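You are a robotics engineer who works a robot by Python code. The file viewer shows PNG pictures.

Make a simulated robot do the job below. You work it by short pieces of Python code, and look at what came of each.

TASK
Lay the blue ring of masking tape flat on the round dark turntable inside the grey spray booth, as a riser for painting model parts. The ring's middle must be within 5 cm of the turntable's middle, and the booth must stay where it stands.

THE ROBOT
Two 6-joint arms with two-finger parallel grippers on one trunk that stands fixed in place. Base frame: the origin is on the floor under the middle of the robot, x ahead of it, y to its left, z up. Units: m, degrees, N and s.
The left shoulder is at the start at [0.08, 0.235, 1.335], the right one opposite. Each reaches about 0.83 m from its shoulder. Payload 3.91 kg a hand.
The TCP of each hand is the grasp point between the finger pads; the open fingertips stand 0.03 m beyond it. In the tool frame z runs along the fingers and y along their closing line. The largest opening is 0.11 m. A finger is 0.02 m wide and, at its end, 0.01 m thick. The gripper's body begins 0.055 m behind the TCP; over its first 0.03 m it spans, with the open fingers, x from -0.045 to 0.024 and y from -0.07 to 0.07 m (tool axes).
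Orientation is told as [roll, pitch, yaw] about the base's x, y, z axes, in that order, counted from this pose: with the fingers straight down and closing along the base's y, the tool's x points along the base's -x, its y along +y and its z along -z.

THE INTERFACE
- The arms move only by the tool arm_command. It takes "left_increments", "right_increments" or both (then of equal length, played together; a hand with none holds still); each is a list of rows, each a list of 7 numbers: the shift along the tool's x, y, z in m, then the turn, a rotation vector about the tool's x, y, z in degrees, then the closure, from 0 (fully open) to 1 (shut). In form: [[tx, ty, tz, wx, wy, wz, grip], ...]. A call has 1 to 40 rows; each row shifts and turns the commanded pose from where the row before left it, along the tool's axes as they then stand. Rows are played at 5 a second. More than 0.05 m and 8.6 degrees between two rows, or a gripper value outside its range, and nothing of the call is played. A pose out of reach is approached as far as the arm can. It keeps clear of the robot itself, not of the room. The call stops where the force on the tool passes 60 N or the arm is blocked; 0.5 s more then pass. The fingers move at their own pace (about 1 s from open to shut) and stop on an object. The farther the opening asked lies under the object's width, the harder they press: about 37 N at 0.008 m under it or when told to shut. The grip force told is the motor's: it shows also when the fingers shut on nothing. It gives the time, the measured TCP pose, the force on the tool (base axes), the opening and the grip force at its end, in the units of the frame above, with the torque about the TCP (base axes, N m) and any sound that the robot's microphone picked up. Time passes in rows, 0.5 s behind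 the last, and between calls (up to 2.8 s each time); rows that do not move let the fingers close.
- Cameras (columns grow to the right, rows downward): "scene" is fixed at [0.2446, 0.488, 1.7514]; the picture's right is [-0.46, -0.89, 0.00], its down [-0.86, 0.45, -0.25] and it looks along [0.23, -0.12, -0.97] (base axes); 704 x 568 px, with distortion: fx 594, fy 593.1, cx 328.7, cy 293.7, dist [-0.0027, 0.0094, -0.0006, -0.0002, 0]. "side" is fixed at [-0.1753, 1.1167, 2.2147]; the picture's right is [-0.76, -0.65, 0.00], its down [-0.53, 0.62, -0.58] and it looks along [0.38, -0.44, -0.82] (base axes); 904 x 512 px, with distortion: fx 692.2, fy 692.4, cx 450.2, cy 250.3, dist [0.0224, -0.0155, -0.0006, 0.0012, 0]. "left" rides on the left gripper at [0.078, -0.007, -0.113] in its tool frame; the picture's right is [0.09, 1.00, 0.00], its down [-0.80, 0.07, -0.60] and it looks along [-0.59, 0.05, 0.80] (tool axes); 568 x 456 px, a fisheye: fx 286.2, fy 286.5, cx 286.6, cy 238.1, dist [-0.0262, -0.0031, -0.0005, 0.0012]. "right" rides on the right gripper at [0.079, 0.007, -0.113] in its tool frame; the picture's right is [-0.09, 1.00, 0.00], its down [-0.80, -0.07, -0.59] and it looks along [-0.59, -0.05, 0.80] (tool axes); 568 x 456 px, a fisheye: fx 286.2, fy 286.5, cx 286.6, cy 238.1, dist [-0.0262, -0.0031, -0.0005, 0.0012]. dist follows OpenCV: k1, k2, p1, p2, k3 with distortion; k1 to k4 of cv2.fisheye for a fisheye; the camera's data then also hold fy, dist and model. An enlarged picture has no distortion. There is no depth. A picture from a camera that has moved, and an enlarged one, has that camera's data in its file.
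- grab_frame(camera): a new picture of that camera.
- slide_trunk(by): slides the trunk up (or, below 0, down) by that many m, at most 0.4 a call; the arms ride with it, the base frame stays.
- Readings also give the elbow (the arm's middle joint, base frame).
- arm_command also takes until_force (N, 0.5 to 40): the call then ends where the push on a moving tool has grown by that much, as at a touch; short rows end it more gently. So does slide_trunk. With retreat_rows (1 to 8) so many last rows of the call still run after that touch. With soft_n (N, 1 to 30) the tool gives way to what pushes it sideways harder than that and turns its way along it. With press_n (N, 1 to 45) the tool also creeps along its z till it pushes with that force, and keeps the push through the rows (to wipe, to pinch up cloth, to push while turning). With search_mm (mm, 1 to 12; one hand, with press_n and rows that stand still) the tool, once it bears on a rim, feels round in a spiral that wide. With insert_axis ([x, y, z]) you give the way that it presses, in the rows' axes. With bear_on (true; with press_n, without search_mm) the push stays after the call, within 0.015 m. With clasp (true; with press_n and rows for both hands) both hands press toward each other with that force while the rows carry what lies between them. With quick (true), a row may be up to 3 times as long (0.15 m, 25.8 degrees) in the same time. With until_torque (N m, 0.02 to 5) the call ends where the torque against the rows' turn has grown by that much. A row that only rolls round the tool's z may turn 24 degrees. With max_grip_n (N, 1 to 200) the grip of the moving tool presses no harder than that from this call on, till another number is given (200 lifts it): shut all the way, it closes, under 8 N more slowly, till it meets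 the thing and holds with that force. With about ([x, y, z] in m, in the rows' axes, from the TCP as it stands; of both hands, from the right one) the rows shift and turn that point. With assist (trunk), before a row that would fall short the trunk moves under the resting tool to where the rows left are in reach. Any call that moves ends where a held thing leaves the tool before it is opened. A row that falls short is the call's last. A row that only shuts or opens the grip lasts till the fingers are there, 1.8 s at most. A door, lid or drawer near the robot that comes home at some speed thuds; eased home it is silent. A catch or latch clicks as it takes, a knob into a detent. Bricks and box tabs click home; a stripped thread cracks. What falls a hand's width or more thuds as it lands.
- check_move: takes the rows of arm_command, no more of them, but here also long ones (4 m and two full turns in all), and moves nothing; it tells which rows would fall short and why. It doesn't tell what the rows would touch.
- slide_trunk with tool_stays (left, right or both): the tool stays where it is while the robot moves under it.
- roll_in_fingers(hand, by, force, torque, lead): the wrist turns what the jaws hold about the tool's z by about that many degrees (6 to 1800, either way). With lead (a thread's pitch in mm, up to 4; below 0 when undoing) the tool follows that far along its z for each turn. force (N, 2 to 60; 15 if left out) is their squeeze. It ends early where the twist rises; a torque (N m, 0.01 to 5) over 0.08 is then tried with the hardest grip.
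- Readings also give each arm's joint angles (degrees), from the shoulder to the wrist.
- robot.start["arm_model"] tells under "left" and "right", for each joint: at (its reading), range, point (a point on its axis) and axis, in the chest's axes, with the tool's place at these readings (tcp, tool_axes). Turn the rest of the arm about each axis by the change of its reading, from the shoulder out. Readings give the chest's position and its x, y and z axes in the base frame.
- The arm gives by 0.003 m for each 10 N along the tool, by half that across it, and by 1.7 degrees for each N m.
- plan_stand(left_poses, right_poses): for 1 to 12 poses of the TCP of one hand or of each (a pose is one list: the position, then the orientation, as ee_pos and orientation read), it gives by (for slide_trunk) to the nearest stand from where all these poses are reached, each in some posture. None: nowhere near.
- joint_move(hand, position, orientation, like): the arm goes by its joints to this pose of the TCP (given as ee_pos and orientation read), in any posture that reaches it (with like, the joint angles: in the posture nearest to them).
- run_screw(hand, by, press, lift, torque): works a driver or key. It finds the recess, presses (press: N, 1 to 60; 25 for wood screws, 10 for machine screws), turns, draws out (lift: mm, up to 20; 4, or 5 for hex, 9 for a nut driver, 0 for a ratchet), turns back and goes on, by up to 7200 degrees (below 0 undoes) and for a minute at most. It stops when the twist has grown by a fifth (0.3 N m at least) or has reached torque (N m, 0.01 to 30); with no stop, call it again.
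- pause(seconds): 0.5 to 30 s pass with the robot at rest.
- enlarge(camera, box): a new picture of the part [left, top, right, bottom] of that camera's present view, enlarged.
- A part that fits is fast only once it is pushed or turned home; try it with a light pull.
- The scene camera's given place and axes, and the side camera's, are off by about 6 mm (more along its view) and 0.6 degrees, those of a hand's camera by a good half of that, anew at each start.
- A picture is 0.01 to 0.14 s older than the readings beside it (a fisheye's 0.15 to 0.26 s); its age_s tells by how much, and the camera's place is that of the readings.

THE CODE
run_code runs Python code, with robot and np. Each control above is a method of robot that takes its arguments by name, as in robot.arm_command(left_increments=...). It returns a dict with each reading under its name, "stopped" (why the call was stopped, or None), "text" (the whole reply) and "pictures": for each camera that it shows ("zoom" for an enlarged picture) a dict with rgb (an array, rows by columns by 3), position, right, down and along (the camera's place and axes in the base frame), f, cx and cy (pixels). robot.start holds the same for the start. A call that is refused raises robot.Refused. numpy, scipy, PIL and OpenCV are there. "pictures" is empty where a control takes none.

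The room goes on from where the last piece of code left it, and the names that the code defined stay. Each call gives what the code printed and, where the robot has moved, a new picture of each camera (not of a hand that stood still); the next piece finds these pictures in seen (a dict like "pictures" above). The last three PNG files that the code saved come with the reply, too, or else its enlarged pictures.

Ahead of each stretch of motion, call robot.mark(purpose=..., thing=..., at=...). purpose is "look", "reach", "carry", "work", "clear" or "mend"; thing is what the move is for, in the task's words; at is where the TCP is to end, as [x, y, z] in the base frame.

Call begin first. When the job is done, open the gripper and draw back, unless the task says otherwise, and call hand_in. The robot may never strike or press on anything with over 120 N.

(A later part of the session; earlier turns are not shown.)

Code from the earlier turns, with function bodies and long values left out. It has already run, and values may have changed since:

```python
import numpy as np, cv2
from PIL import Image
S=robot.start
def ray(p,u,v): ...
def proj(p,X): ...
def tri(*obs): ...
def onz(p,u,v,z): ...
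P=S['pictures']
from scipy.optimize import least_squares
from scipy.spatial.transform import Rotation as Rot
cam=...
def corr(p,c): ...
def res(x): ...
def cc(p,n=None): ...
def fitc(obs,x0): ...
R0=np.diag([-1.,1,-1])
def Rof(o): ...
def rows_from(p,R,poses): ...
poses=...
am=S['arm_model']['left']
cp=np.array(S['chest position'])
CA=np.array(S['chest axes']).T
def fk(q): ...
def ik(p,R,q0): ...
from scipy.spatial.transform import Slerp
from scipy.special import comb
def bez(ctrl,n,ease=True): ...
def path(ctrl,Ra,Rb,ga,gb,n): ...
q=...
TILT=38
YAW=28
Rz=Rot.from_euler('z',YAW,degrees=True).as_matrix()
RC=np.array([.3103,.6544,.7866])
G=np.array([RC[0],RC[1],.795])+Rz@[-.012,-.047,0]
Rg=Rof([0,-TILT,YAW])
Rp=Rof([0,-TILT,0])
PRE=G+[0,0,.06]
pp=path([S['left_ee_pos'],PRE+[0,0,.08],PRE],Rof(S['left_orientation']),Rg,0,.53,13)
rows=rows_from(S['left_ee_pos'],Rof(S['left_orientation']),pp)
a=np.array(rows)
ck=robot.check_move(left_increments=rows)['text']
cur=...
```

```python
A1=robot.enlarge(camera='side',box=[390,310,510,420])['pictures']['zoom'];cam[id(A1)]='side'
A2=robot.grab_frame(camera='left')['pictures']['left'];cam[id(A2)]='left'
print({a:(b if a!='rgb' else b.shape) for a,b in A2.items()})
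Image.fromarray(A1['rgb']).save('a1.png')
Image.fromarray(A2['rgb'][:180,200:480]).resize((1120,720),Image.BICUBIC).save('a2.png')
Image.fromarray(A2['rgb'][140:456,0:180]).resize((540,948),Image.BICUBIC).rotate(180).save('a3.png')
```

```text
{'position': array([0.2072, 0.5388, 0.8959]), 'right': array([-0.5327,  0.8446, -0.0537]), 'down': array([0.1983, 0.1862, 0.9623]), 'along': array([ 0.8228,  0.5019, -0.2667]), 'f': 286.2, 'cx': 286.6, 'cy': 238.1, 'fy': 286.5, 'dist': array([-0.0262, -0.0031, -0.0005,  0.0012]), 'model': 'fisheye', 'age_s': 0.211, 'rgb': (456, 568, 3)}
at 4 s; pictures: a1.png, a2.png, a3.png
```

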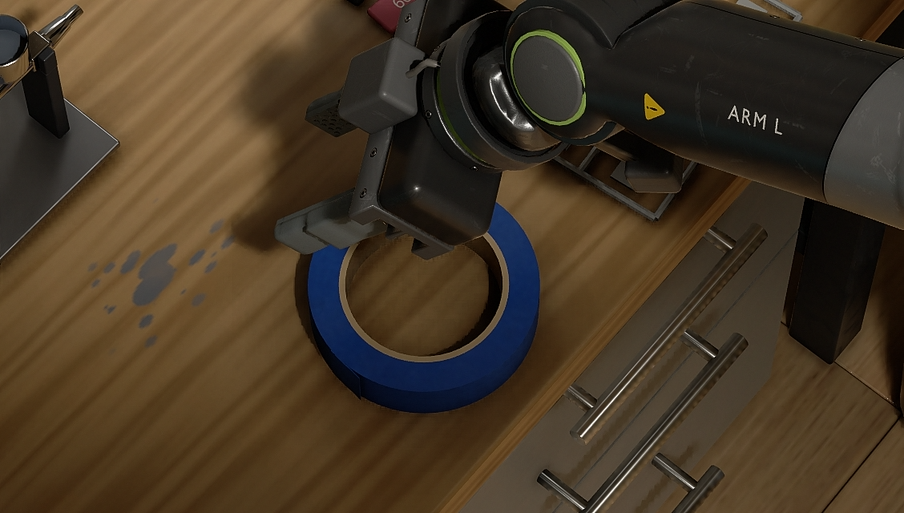

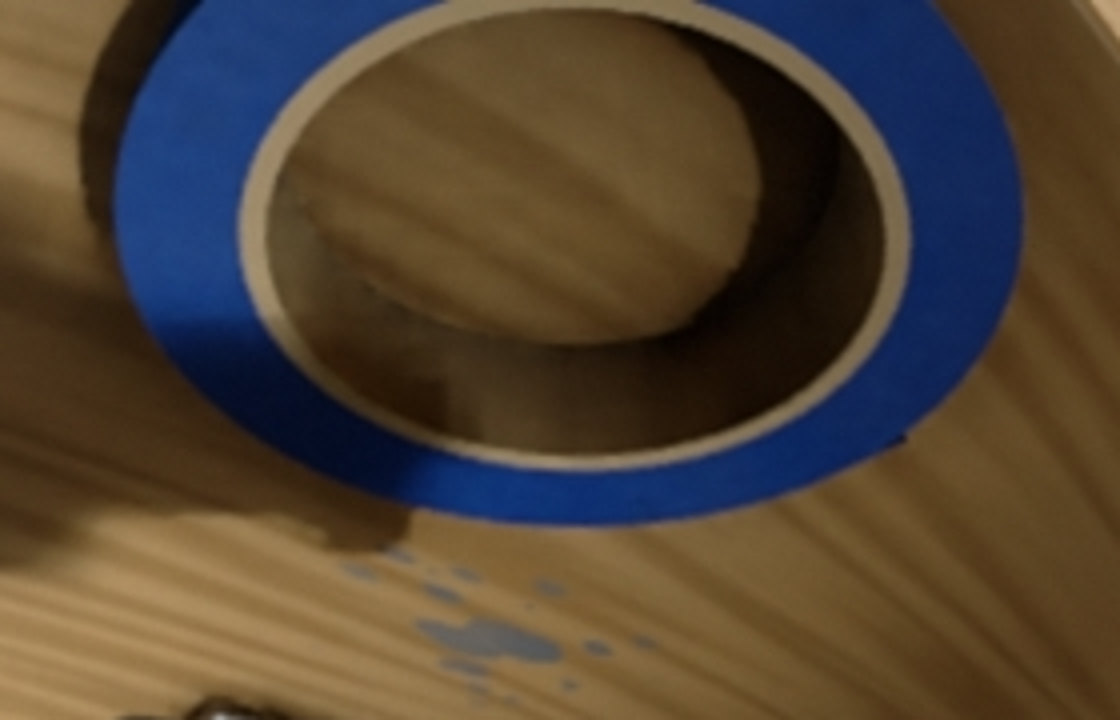

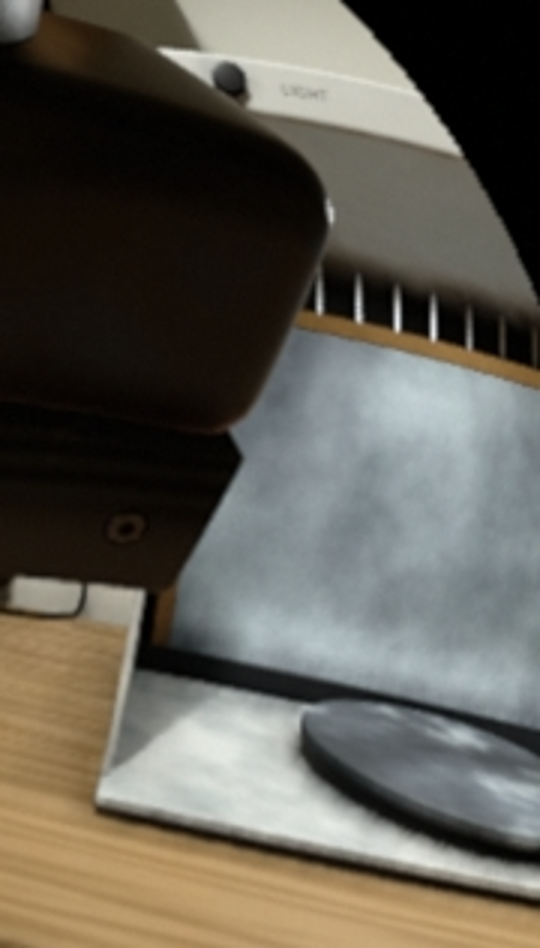

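```python
f=lambda l:[(200+(u+.5)/4-.5,(v+.5)/4-.5) for u,v in l]
lo=f([(115,200),(150,70),(160,345),(330,485),(590,526),(800,490),(980,345),(1024,210),(985,70)])
li=f([(267,230),(330,90),(570,8),(800,95),(885,245),(800,390),(580,455),(380,405)])
lb=f([(570,345),(440,322),(690,322)])
so=[(307,285),(335,353),(425,390),(505,358),(540,285),(520,224)]
si=[(346,285),(370,335),(425,356),(480,333),(502,285),(490,247)]
def fit2(x,useC):
    g=(lambda p:cc(p)) if useC else (lambda p: cc(p) if p is A1 else p)
    return [np.linalg.norm(onz(g(p),u,v,x[2])[:2]-x[:2])-r for p,l,r in((A2,lo,x[3]),(A2,li,x[4]),(A1,so,x[3]),(A1,si,x[4])) for u,v in l]
for useC in (0,1):
    s=least_squares(fit2,[.26,.62,.786,.056,.038],args=(useC,));x=s.x;print(x.round(4),np.abs(s.fun).max().round(4))
    p=cc(A2) if useC else A2
    sb=least_squares(lambda z:[np.linalg.norm(onz(p,u,v,z[0])[:2]-x[:2])-x[4] for u,v in lb],[.76]);print('bottom',sb.x)
    s=least_squares(lambda x:[np.linalg.norm(onz(p,u,v,x[2])[:2]-x[:2])-r for l,r in((lo,.0558),(li,.038)) for u,v in l],[.26,.62,.786]);print('hand only',s.x.round(4))
# check of the side camera against the known finger tips
Rc=Rof(cur['left_orientation']);pc=np.array(cur['left_ee_pos']);w=cur['left_gripper_width']/2
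for sy in(1,-1):
    T=[pc+Rc@[sx*.01,sy*(w+t),.03] for sx in(1,-1) for t in(0,.01)]
    print(proj(cc(A1),T).round(0).tolist(),proj(A2,T).round(0).tolist(),proj(cc(A2),T).round(0).tolist())
print('stain',tri((cc(A1),146,321),(A2,*f([(597,648)])[0])),tri((cc(A1),146,321),(cc(A2),*f([(597,648)])[0])))
```

```text
[0.273  0.6057 0.7834 0.0558 0.0375] 0.0019
bottom [0.75839149]
hand only [0.2722 0.6056 0.7835]
[0.2727 0.6061 0.7857 0.0562 0.0378] 0.0019
bottom [0.76042023]
hand only [0.2713 0.6051 0.787 ]
[[314.0, 233.0], [309.0, 252.0], [280.0, 215.0], [275.0, 234.0]] [[334.0, 190.0], [351.0, 192.0], [328.0, 220.0], [345.0, 221.0]] [[334.0, 186.0], [351.0, 187.0], [328.0, 215.0], [344.0, 217.0]]
[[340.0, 136.0], [344.0, 118.0], [307.0, 117.0], [312.0, 99.0]] [[240.0, 183.0], [222.0, 182.0], [240.0, 213.0], [223.0, 212.0]] [[241.0, 178.0], [223.0, 177.0], [240.0, 209.0], [224.0, 207.0]]
stain (array([0.371 , 0.7003, 0.7583]), [0.001, 0.001]) (array([0.3705, 0.7007, 0.7609]), [0.0004, 0.0004])
at 4 s; pictures: none, as the robot has not moved
```

```python
RC=np.array([.2725,.6057,.785])
G=np.array([RC[0],RC[1],.7935])+Rz@[-.012,-.046,0]
pc=np.array(cur['left_ee_pos']);Rc=Rof(cur['left_orientation'])
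pp=path([pc,G+[0,0,.062],G+[0,0,.055],G],Rc,Rg,.53,.53,9)
for p,_,_ in pp:print((p-G).round(4))
rows=rows_from(pc,Rc,pp)
robot.mark(purpose='reach',thing='blue ring of masking tape',at=G.tolist())
cur=robot.arm_command(left_increments=rows);print(cur['text'],G)
```

```text
[0.0342 0.0445 0.063 ]
[0.0282 0.0366 0.0627]
[0.0194 0.0253 0.0616]
[0.0094 0.0122 0.0575]
[0.0021 0.0028 0.0448]
[0.0003 0.0004 0.028 ]
[0.     0.     0.0136]
[0.     0.     0.0037]
[0. 0. 0.]
clock: 5.9
left_ee_pos: [0.283, 0.5608, 0.7941]
left_orientation: [0.1, -38.1, 28.1]
left_contact_force: [0.2, 0.2, 0.1]
left_ft_torque: [0.02, 0.02, -0.02]
left_gripper_width: 0.0528
left_gripper_force: 0.1
left_joint angles: [-29.0, 39.8, 0.0, 88.8, 14.7, -27.0, 40.2]
left_elbow: [-0.0637, 0.4531, 1.098]
right_ee_pos: [0.5942, 0.0584, 1.0605]
right_orientation: [-0.1, 0.1, 0.0]
right_contact_force: [0.1, 0.6, -0.5]
right_ft_torque: [0.01, -0.01, 0.02]
right_gripper_width: 0.1099
right_gripper_force: 0.1
right_joint angles: [57.8, -20.7, 0.0, 56.6, -5.8, -111.9, 27.1]
right_elbow: [0.3475, -0.0714, 1.1599]
left joints allow a turn about the tool's z of: [210.0, -130.0]
trunk travel left (down, up): [-0.83, 0.11]
chest position: [0.0036, 0.004, 1.3357]
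chest axes: [[1.0, 0.0, -0.0028], [0.0, 1.0, -0.0026], [0.0028, 0.0026, 1.0]] [0.28350032 0.55945075 0.7935    ]
at 6 s; pictures: scene, left, side
```

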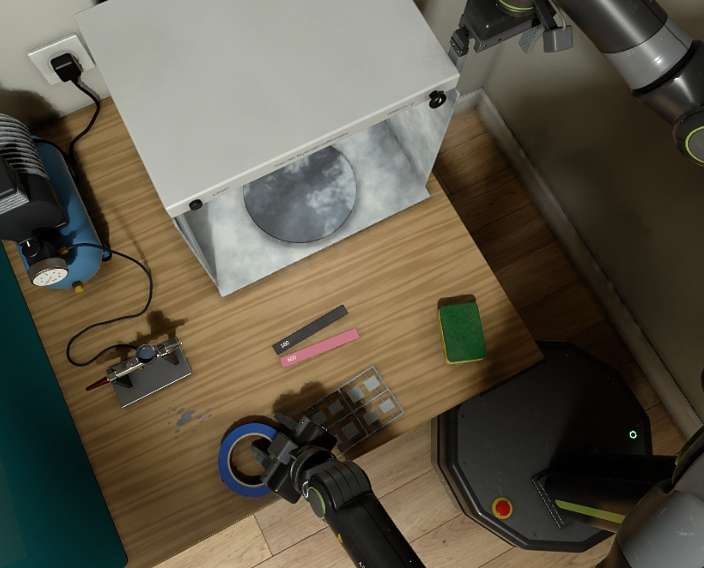

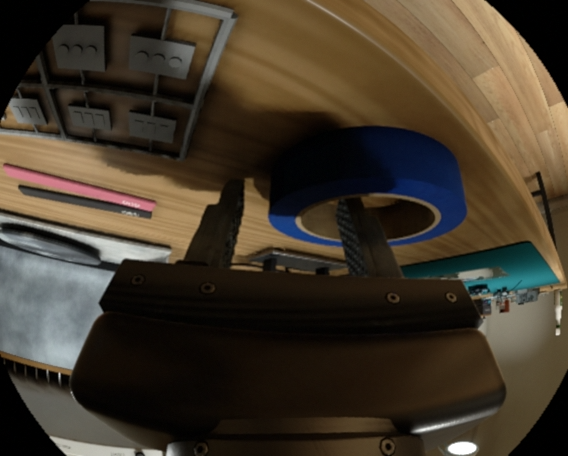

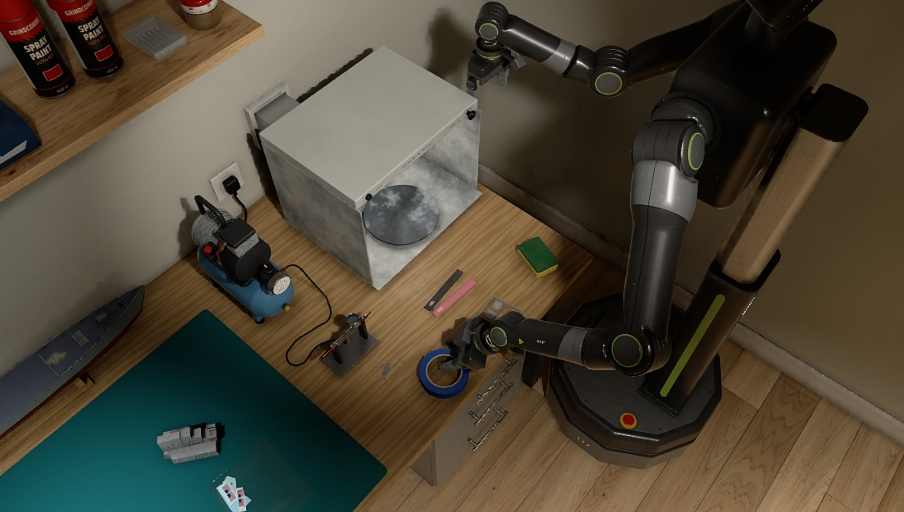

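```python
cur=robot.arm_command(left_increments=[[0,0,0,0,0,0,1]]);print(cur['text'][:420])
```

```text
clock: 6.8
left_ee_pos: [0.2832, 0.5607, 0.7945]
left_orientation: [0.0, -38.0, 28.2]
left_contact_force: [0.0, 0.8, 0.2]
left_mean force: [0.4, 0.34, 0.21]
left_ft_torque: [-0.03, 0.02, 0.03]
left_gripper_width: 0.0192
left_gripper_force: 37.7
left_joint angles: [-29.0, 40.0, 0.0, 88.9, 15.4, -27.2, 39.8]
left_elbow: [-0.0647, 0.4511, 1.0961]
right_ee_pos: [0.5942, 0.0584, 1.0605]
right_orientation: [-0.1, 0.1, 0.0]
at 7 s; pictures: scene, left, side
```

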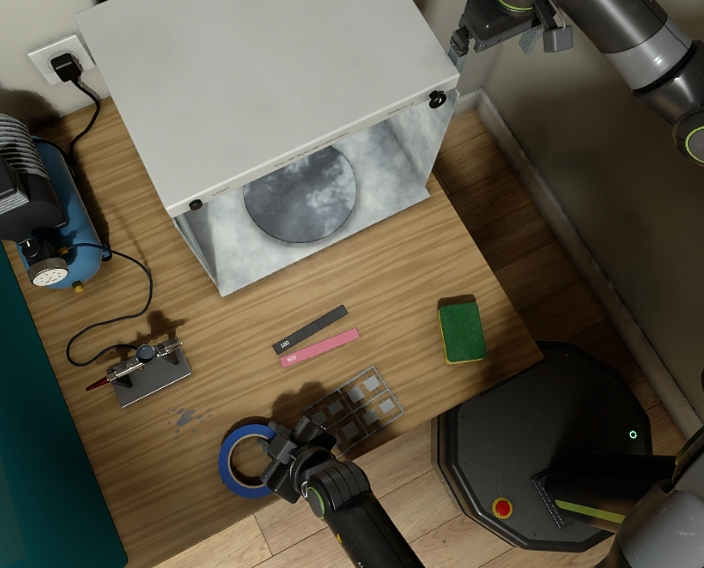

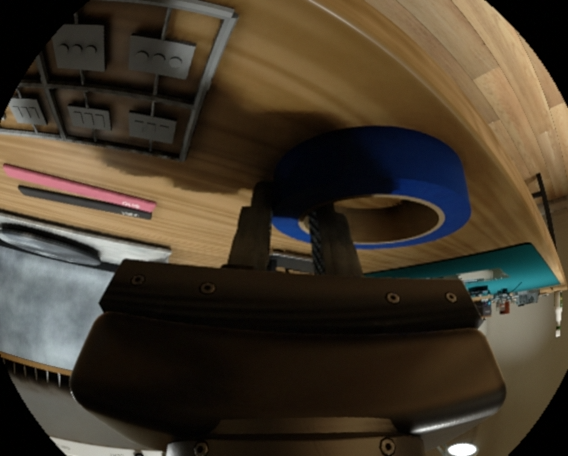

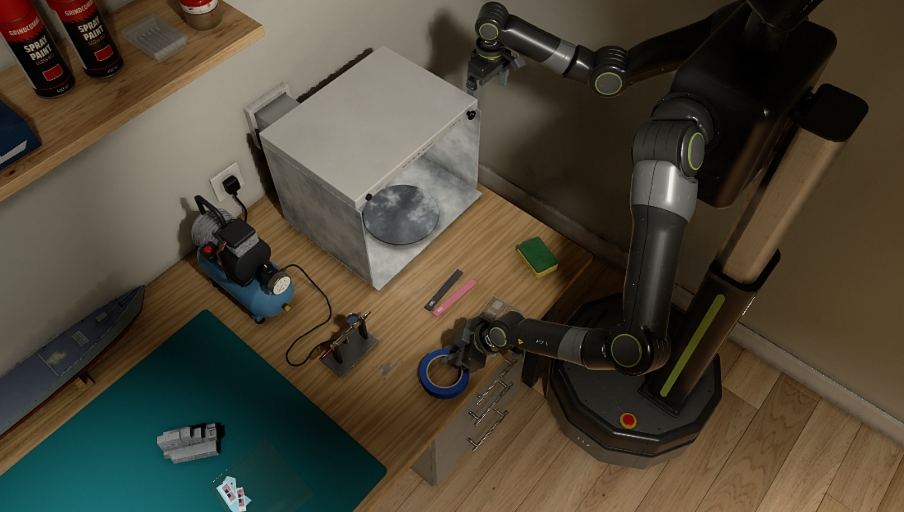

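```python
grip_pic=seen['left'];grip_state=cur
pc=np.array(cur['left_ee_pos']);Rc=Rof(cur['left_orientation'])
M=np.array([.47,.305,.86])
pp=path([pc,pc+[0,0,.11],[.31,.35,.865],M],Rc,Rp,1,1,15)
rows=rows_from(pc,Rc,pp)
for p,_,_ in pp:print(p.round(3))
ck=robot.check_move(left_increments=rows)['text'];print(ck)
if 'every row' in ck:
    robot.mark(purpose='carry',thing='blue ring of masking tape',at=[.639,.292,.822])
    cur=robot.arm_command(left_increments=rows);print(cur['text'][:420],cur['stopped'])
```

```text
[0.283 0.561 0.799]
[0.284 0.559 0.812]
[0.285 0.55  0.831]
[0.289 0.531 0.849]
[0.296 0.504 0.862]
[0.307 0.472 0.868]
[0.322 0.438 0.871]
[0.341 0.406 0.87 ]
[0.362 0.376 0.869]
[0.386 0.351 0.866]
[0.411 0.332 0.864]
[0.434 0.319 0.862]
[0.453 0.311 0.861]
[0.465 0.306 0.86 ]
[0.47  0.305 0.86 ]
every row is in reach
clock: 10.4
left_ee_pos: [0.4703, 0.3015, 0.8604]
left_orientation: [0.0, -37.8, -0.3]
left_contact_force: [0.5, 0.0, -1.4]
left_ft_torque: [-0.04, 0.03, 0.02]
left_gripper_width: 0.0194
left_gripper_force: 37.2
left_joint angles: [-6.3, 11.2, 0.0, 104.2, 10.6, -59.6, 1.0]
left_elbow: [0.059, 0.303, 0.9915]
right_ee_pos: [0.594, 0.0586, 1.0606]
right_orientation: [-0.1, 0.1, 0.0]
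right_contact_force: [0.1, 0.3, -0.4] None
at 10 s; pictures: scene, left, side
```

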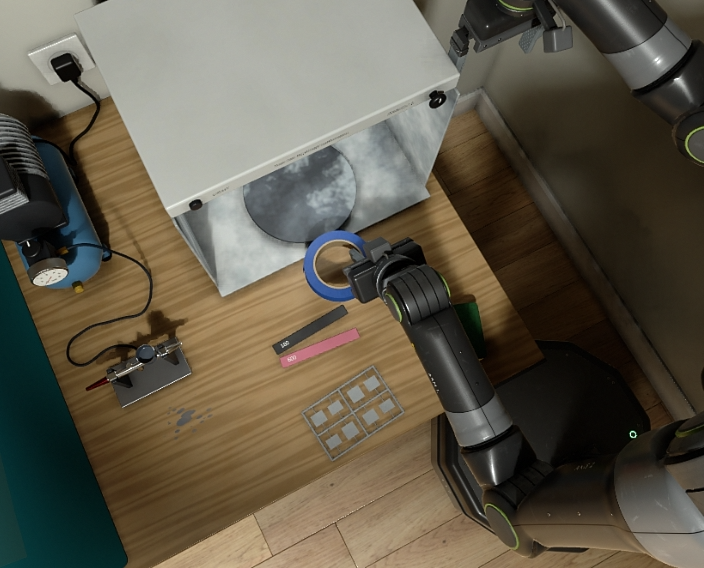

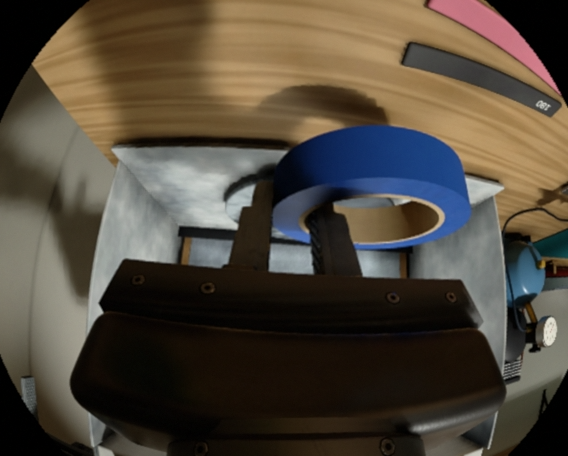

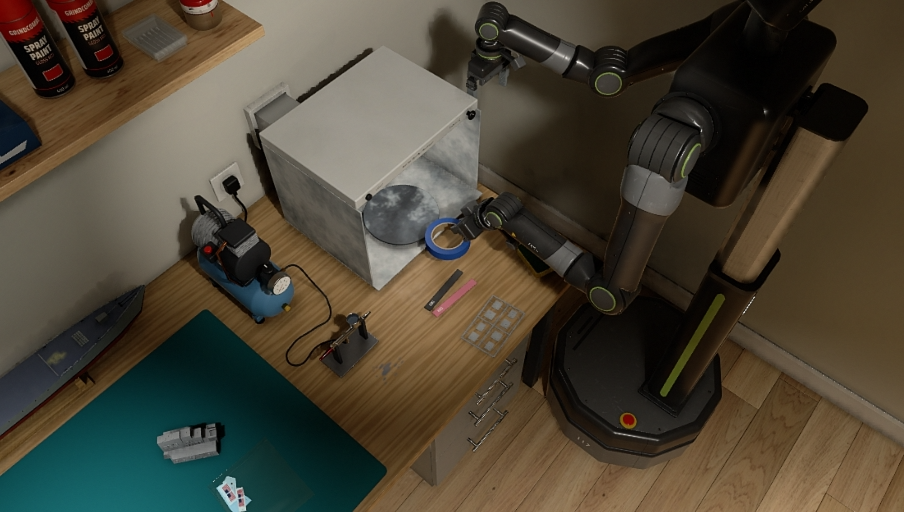

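```python
pc=np.array(cur['left_ee_pos']);Rc=Rof(cur['left_orientation'])
T=np.array([.640,.292,.831])
pp=path([pc,[.60,.292,.858],[.64,.292,.858],T],Rc,Rp,1,1,10)
rows=rows_from(pc,Rc,pp)
robot.mark(purpose='carry',thing='blue ring of masking tape',at=[.640,.292,.821])
cur=robot.arm_command(left_increments=rows);print(cur['text'][:260],cur['stopped'])
if cur['stopped'] is None and np.linalg.norm(cur['left_contact_force'])<3:
    Rc=Rof(cur['left_orientation']);d=Rc.T@[0,0,-.002]
    cur=robot.arm_command(left_increments=[[*map(float,d),0,0,0,1]]*9,until_force=2.5);print(cur['text'][:420],cur['stopped'])
```

```text
clock: 12.8
left_ee_pos: [0.6402, 0.2943, 0.831]
left_orientation: [-0.3, -38.3, 0.4]
left_contact_force: [-0.1, -0.1, -0.7]
left_ft_torque: [-0.07, -0.02, -0.02]
left_gripper_width: 0.0194
left_gripper_force: 37.1
left_joint angles: [20.8, 10.5, 0.0, 65.6, 10 None
clock: 14.6
left_ee_pos: [0.6387, 0.2944, 0.8217]
left_orientation: [-0.3, -38.3, 0.4]
left_contact_force: [0.8, -0.6, -1.1]
left_ft_torque: [-0.07, 0.0, 0.02]
left_gripper_width: 0.0194
left_gripper_force: 37.4
left_joint angles: [21.0, 10.5, 0.0, 63.9, 10.3, -46.1, 0.8]
left_elbow: [0.2307, 0.2902, 1.0216]
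right_ee_pos: [0.5946, 0.0585, 1.0606]
right_orientation: [-0.1, 0.1, 0.0]
right_contact_force: [-0.9, -0.5, 0 stopped in row 6 (left hand): the force on the tool changed by as much as was asked; the commanded pose now lies on the row's line, as far along as the tool got
at 15 s; pictures: scene, left, side
```

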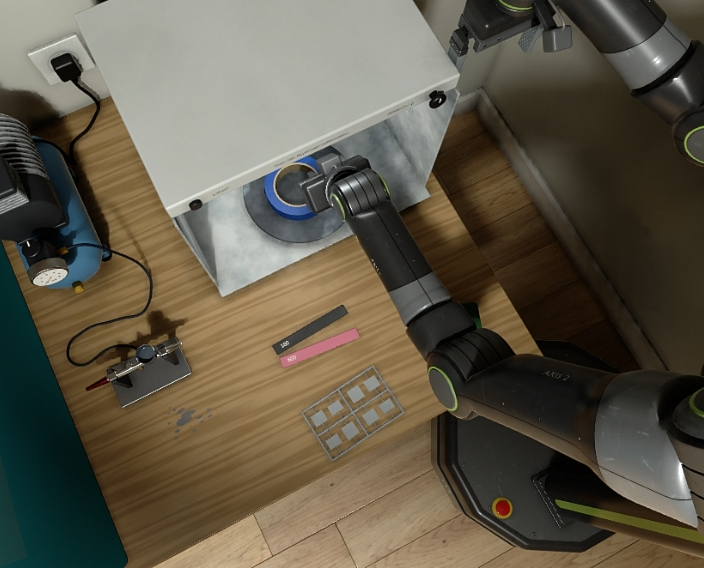

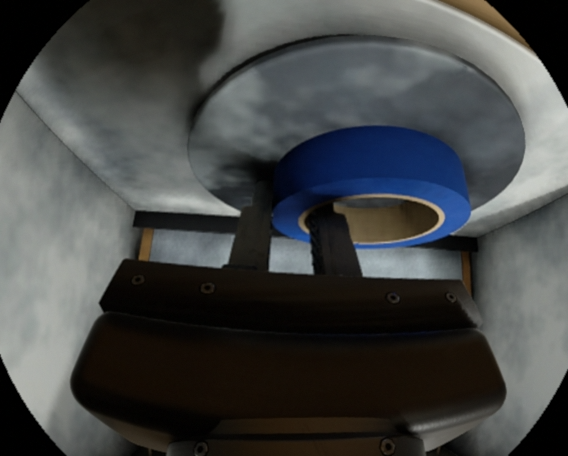

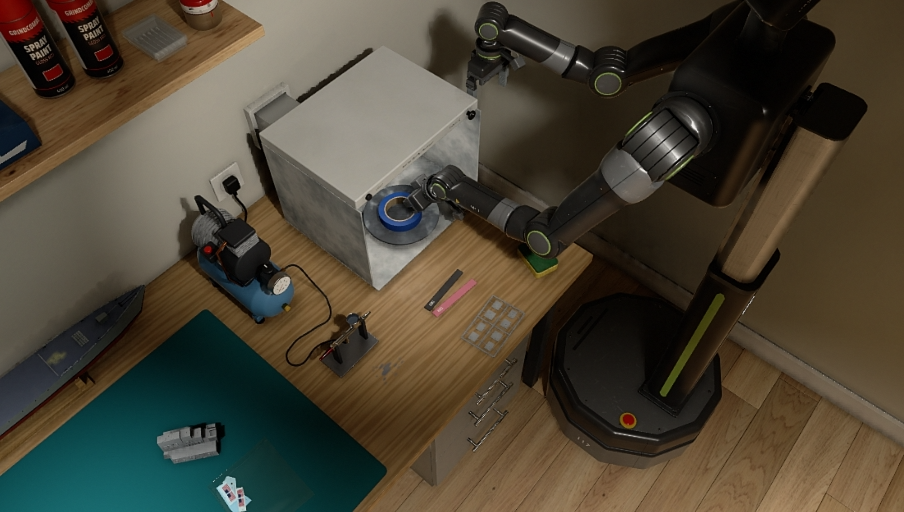

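```python
pc=np.array(cur['left_ee_pos']);Rc=Rof(cur['left_orientation'])
E=np.array([.46,.30,.89])
pp=path([pc,pc+[-.012,0,.05],pc+[-.04,0,.055],E],Rc,Rc,.55,.55,11)
for p,_,_ in pp:
    w=p-.19*Rc[:,2];print(p.round(3),round(np.hypot(w[0]-.572,w[2]-1.06),3))
rows=rows_from(pc,Rc,pp)
robot.mark(purpose='clear',thing='blue ring of masking tape',at=E.tolist())
cur=robot.arm_command(left_increments=[[0,0,0,0,0,0,.55]]);print(cur['text'][:260])
if cur['left_gripper_width']>.04:
    cur=robot.arm_command(left_increments=rows);print(cur['text'],cur['stopped'])
```

```text
[0.638 0.294 0.826] 0.099
[0.633 0.294 0.839] 0.092
[0.622 0.295 0.855] 0.088
[0.602 0.295 0.868] 0.098
[0.576 0.296 0.875] 0.119
[0.548 0.297 0.88 ] 0.145
[0.521 0.298 0.884] 0.17
[0.497 0.299 0.886] 0.194
[0.478 0.299 0.888] 0.213
[0.465 0.3   0.89 ] 0.226
[0.46 0.3  0.89] 0.231
clock: 15.3
left_ee_pos: [0.6386, 0.2939, 0.8212]
left_orientation: [-0.3, -38.2, 0.4]
left_contact_force: [-1.1, -0.2, -0.4]
left_mean force: [-0.07, 0.02, -0.01]
left_ft_torque: [0.02, 0.03, -0.01]
left_gripper_width: 0.0494
left_gripper_force: 0.0
left_join
clock: 18.0
left_ee_pos: [0.461, 0.3001, 0.8897]
left_orientation: [-0.3, -38.2, 0.4]
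left_contact_force: [-0.5, -0.2, -0.4]
left_ft_torque: [0.0, 0.02, 0.03]
left_gripper_width: 0.0494
left_gripper_force: 0.0
left_joint angles: [-7.3, 12.0, 0.0, 110.8, 10.5, -64.9, 3.0]
left_elbow: [0.0541, 0.3067, 0.9929]
right_ee_pos: [0.5944, 0.0584, 1.0605]
right_orientation: [-0.1, 0.1, 0.0]
right_contact_force: [-0.4, 0.2, 0.6]
right_ft_torque: [0.04, -0.02, -0.01]
right_gripper_width: 0.1099
right_gripper_force: 0.0
right_joint angles: [57.8, -20.8, 0.0, 56.7, -5.9, -112.0, 27.1]
right_elbow: [0.3464, -0.0697, 1.162]
left joints allow a turn about the tool's z of: [170.0, -170.0]
trunk travel left (down, up): [-0.83, 0.11]
chest position: [0.0053, 0.0031, 1.3349]
chest axes: [[1.0, 0.0, -0.0036], [0.0, 1.0, -0.0016], [0.0036, 0.0016, 1.0]] None
at 18 s; pictures: scene, left, side
```

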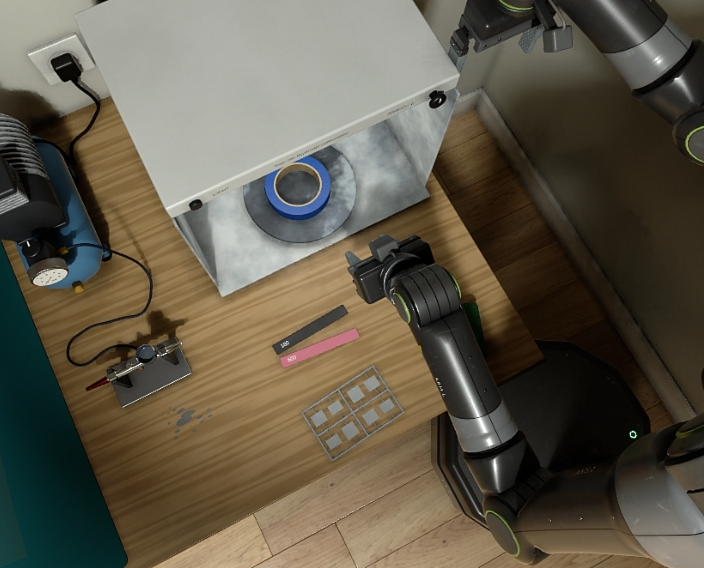

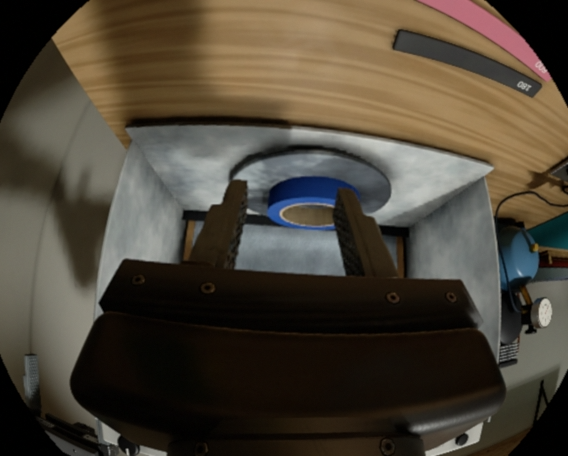

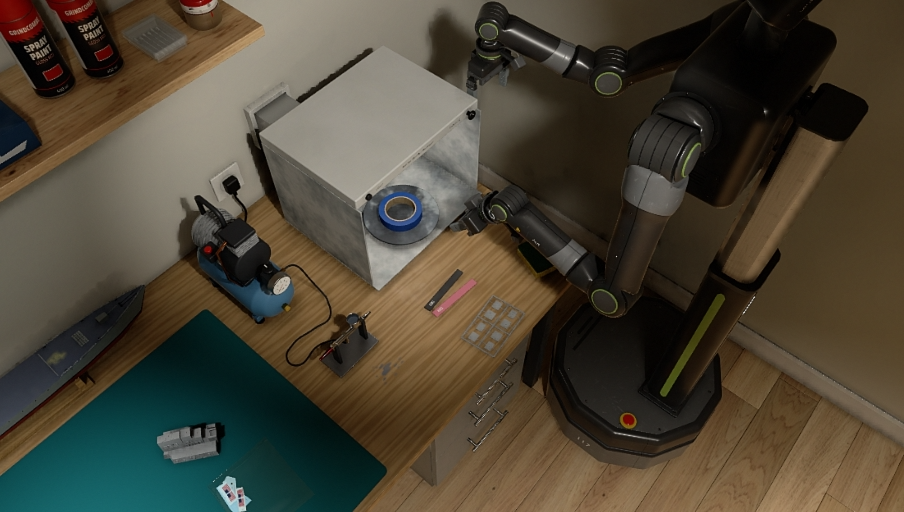

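```python
B1=robot.enlarge(camera='scene',box=[230,130,370,255])['pictures']['zoom']
B2=robot.enlarge(camera='side',box=[350,170,450,260])['pictures']['zoom']
c,e=tri((cc(P['scene']),298,185),(cc(P['side']),400,208.5));print(c,e,np.linalg.norm(c[:2]-[.6512,.3386]))
g=lambda p:cv2.cvtColor(p['rgb'],cv2.COLOR_RGB2GRAY)[0:230,60:230].astype(np.float32)
print('booth shift px',cv2.phaseCorrelate(g(P['scene']),g(seen['scene'])))
```

```text
[0.6482 0.343  0.8137] [0.0011, 0.0011] 0.005325410782277753
booth shift px ((-0.0011214771355838593, 0.011091849759992556), 1.0045182152147647)
at 18 s; pictures: 035_zoom.png, 036_zoom.png
```

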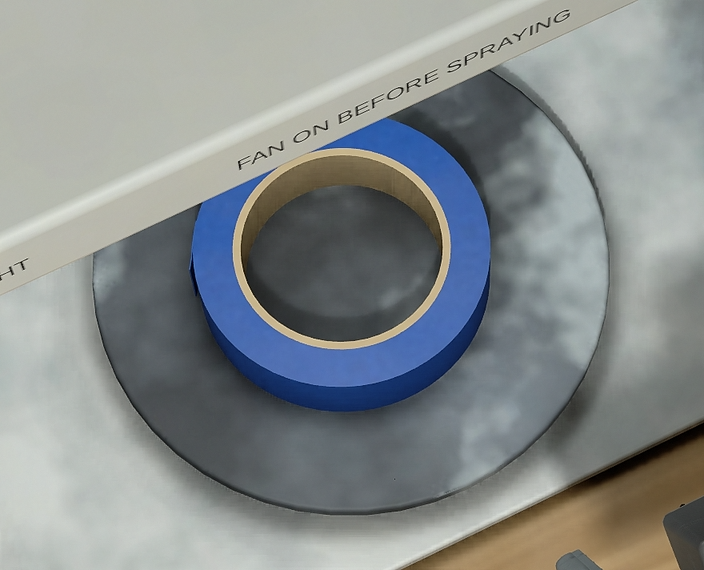

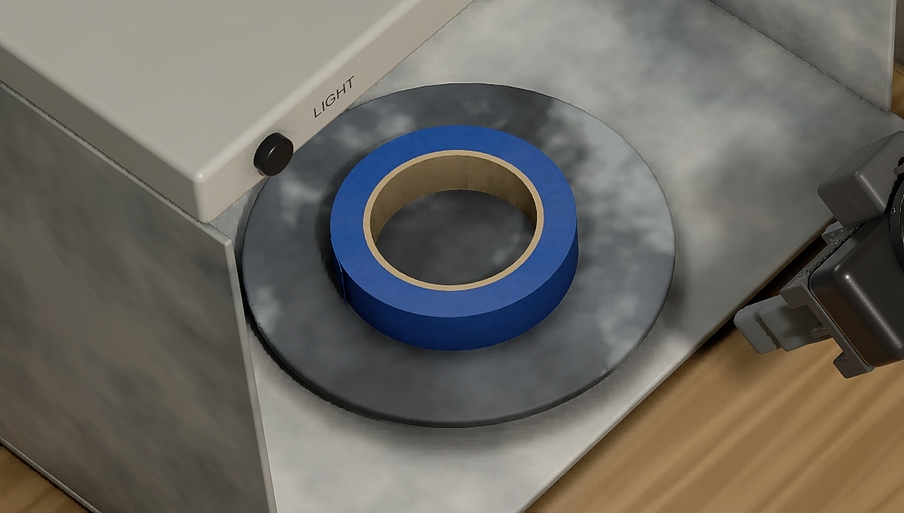

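Request:
hand_in()

```text
Handed in.
```

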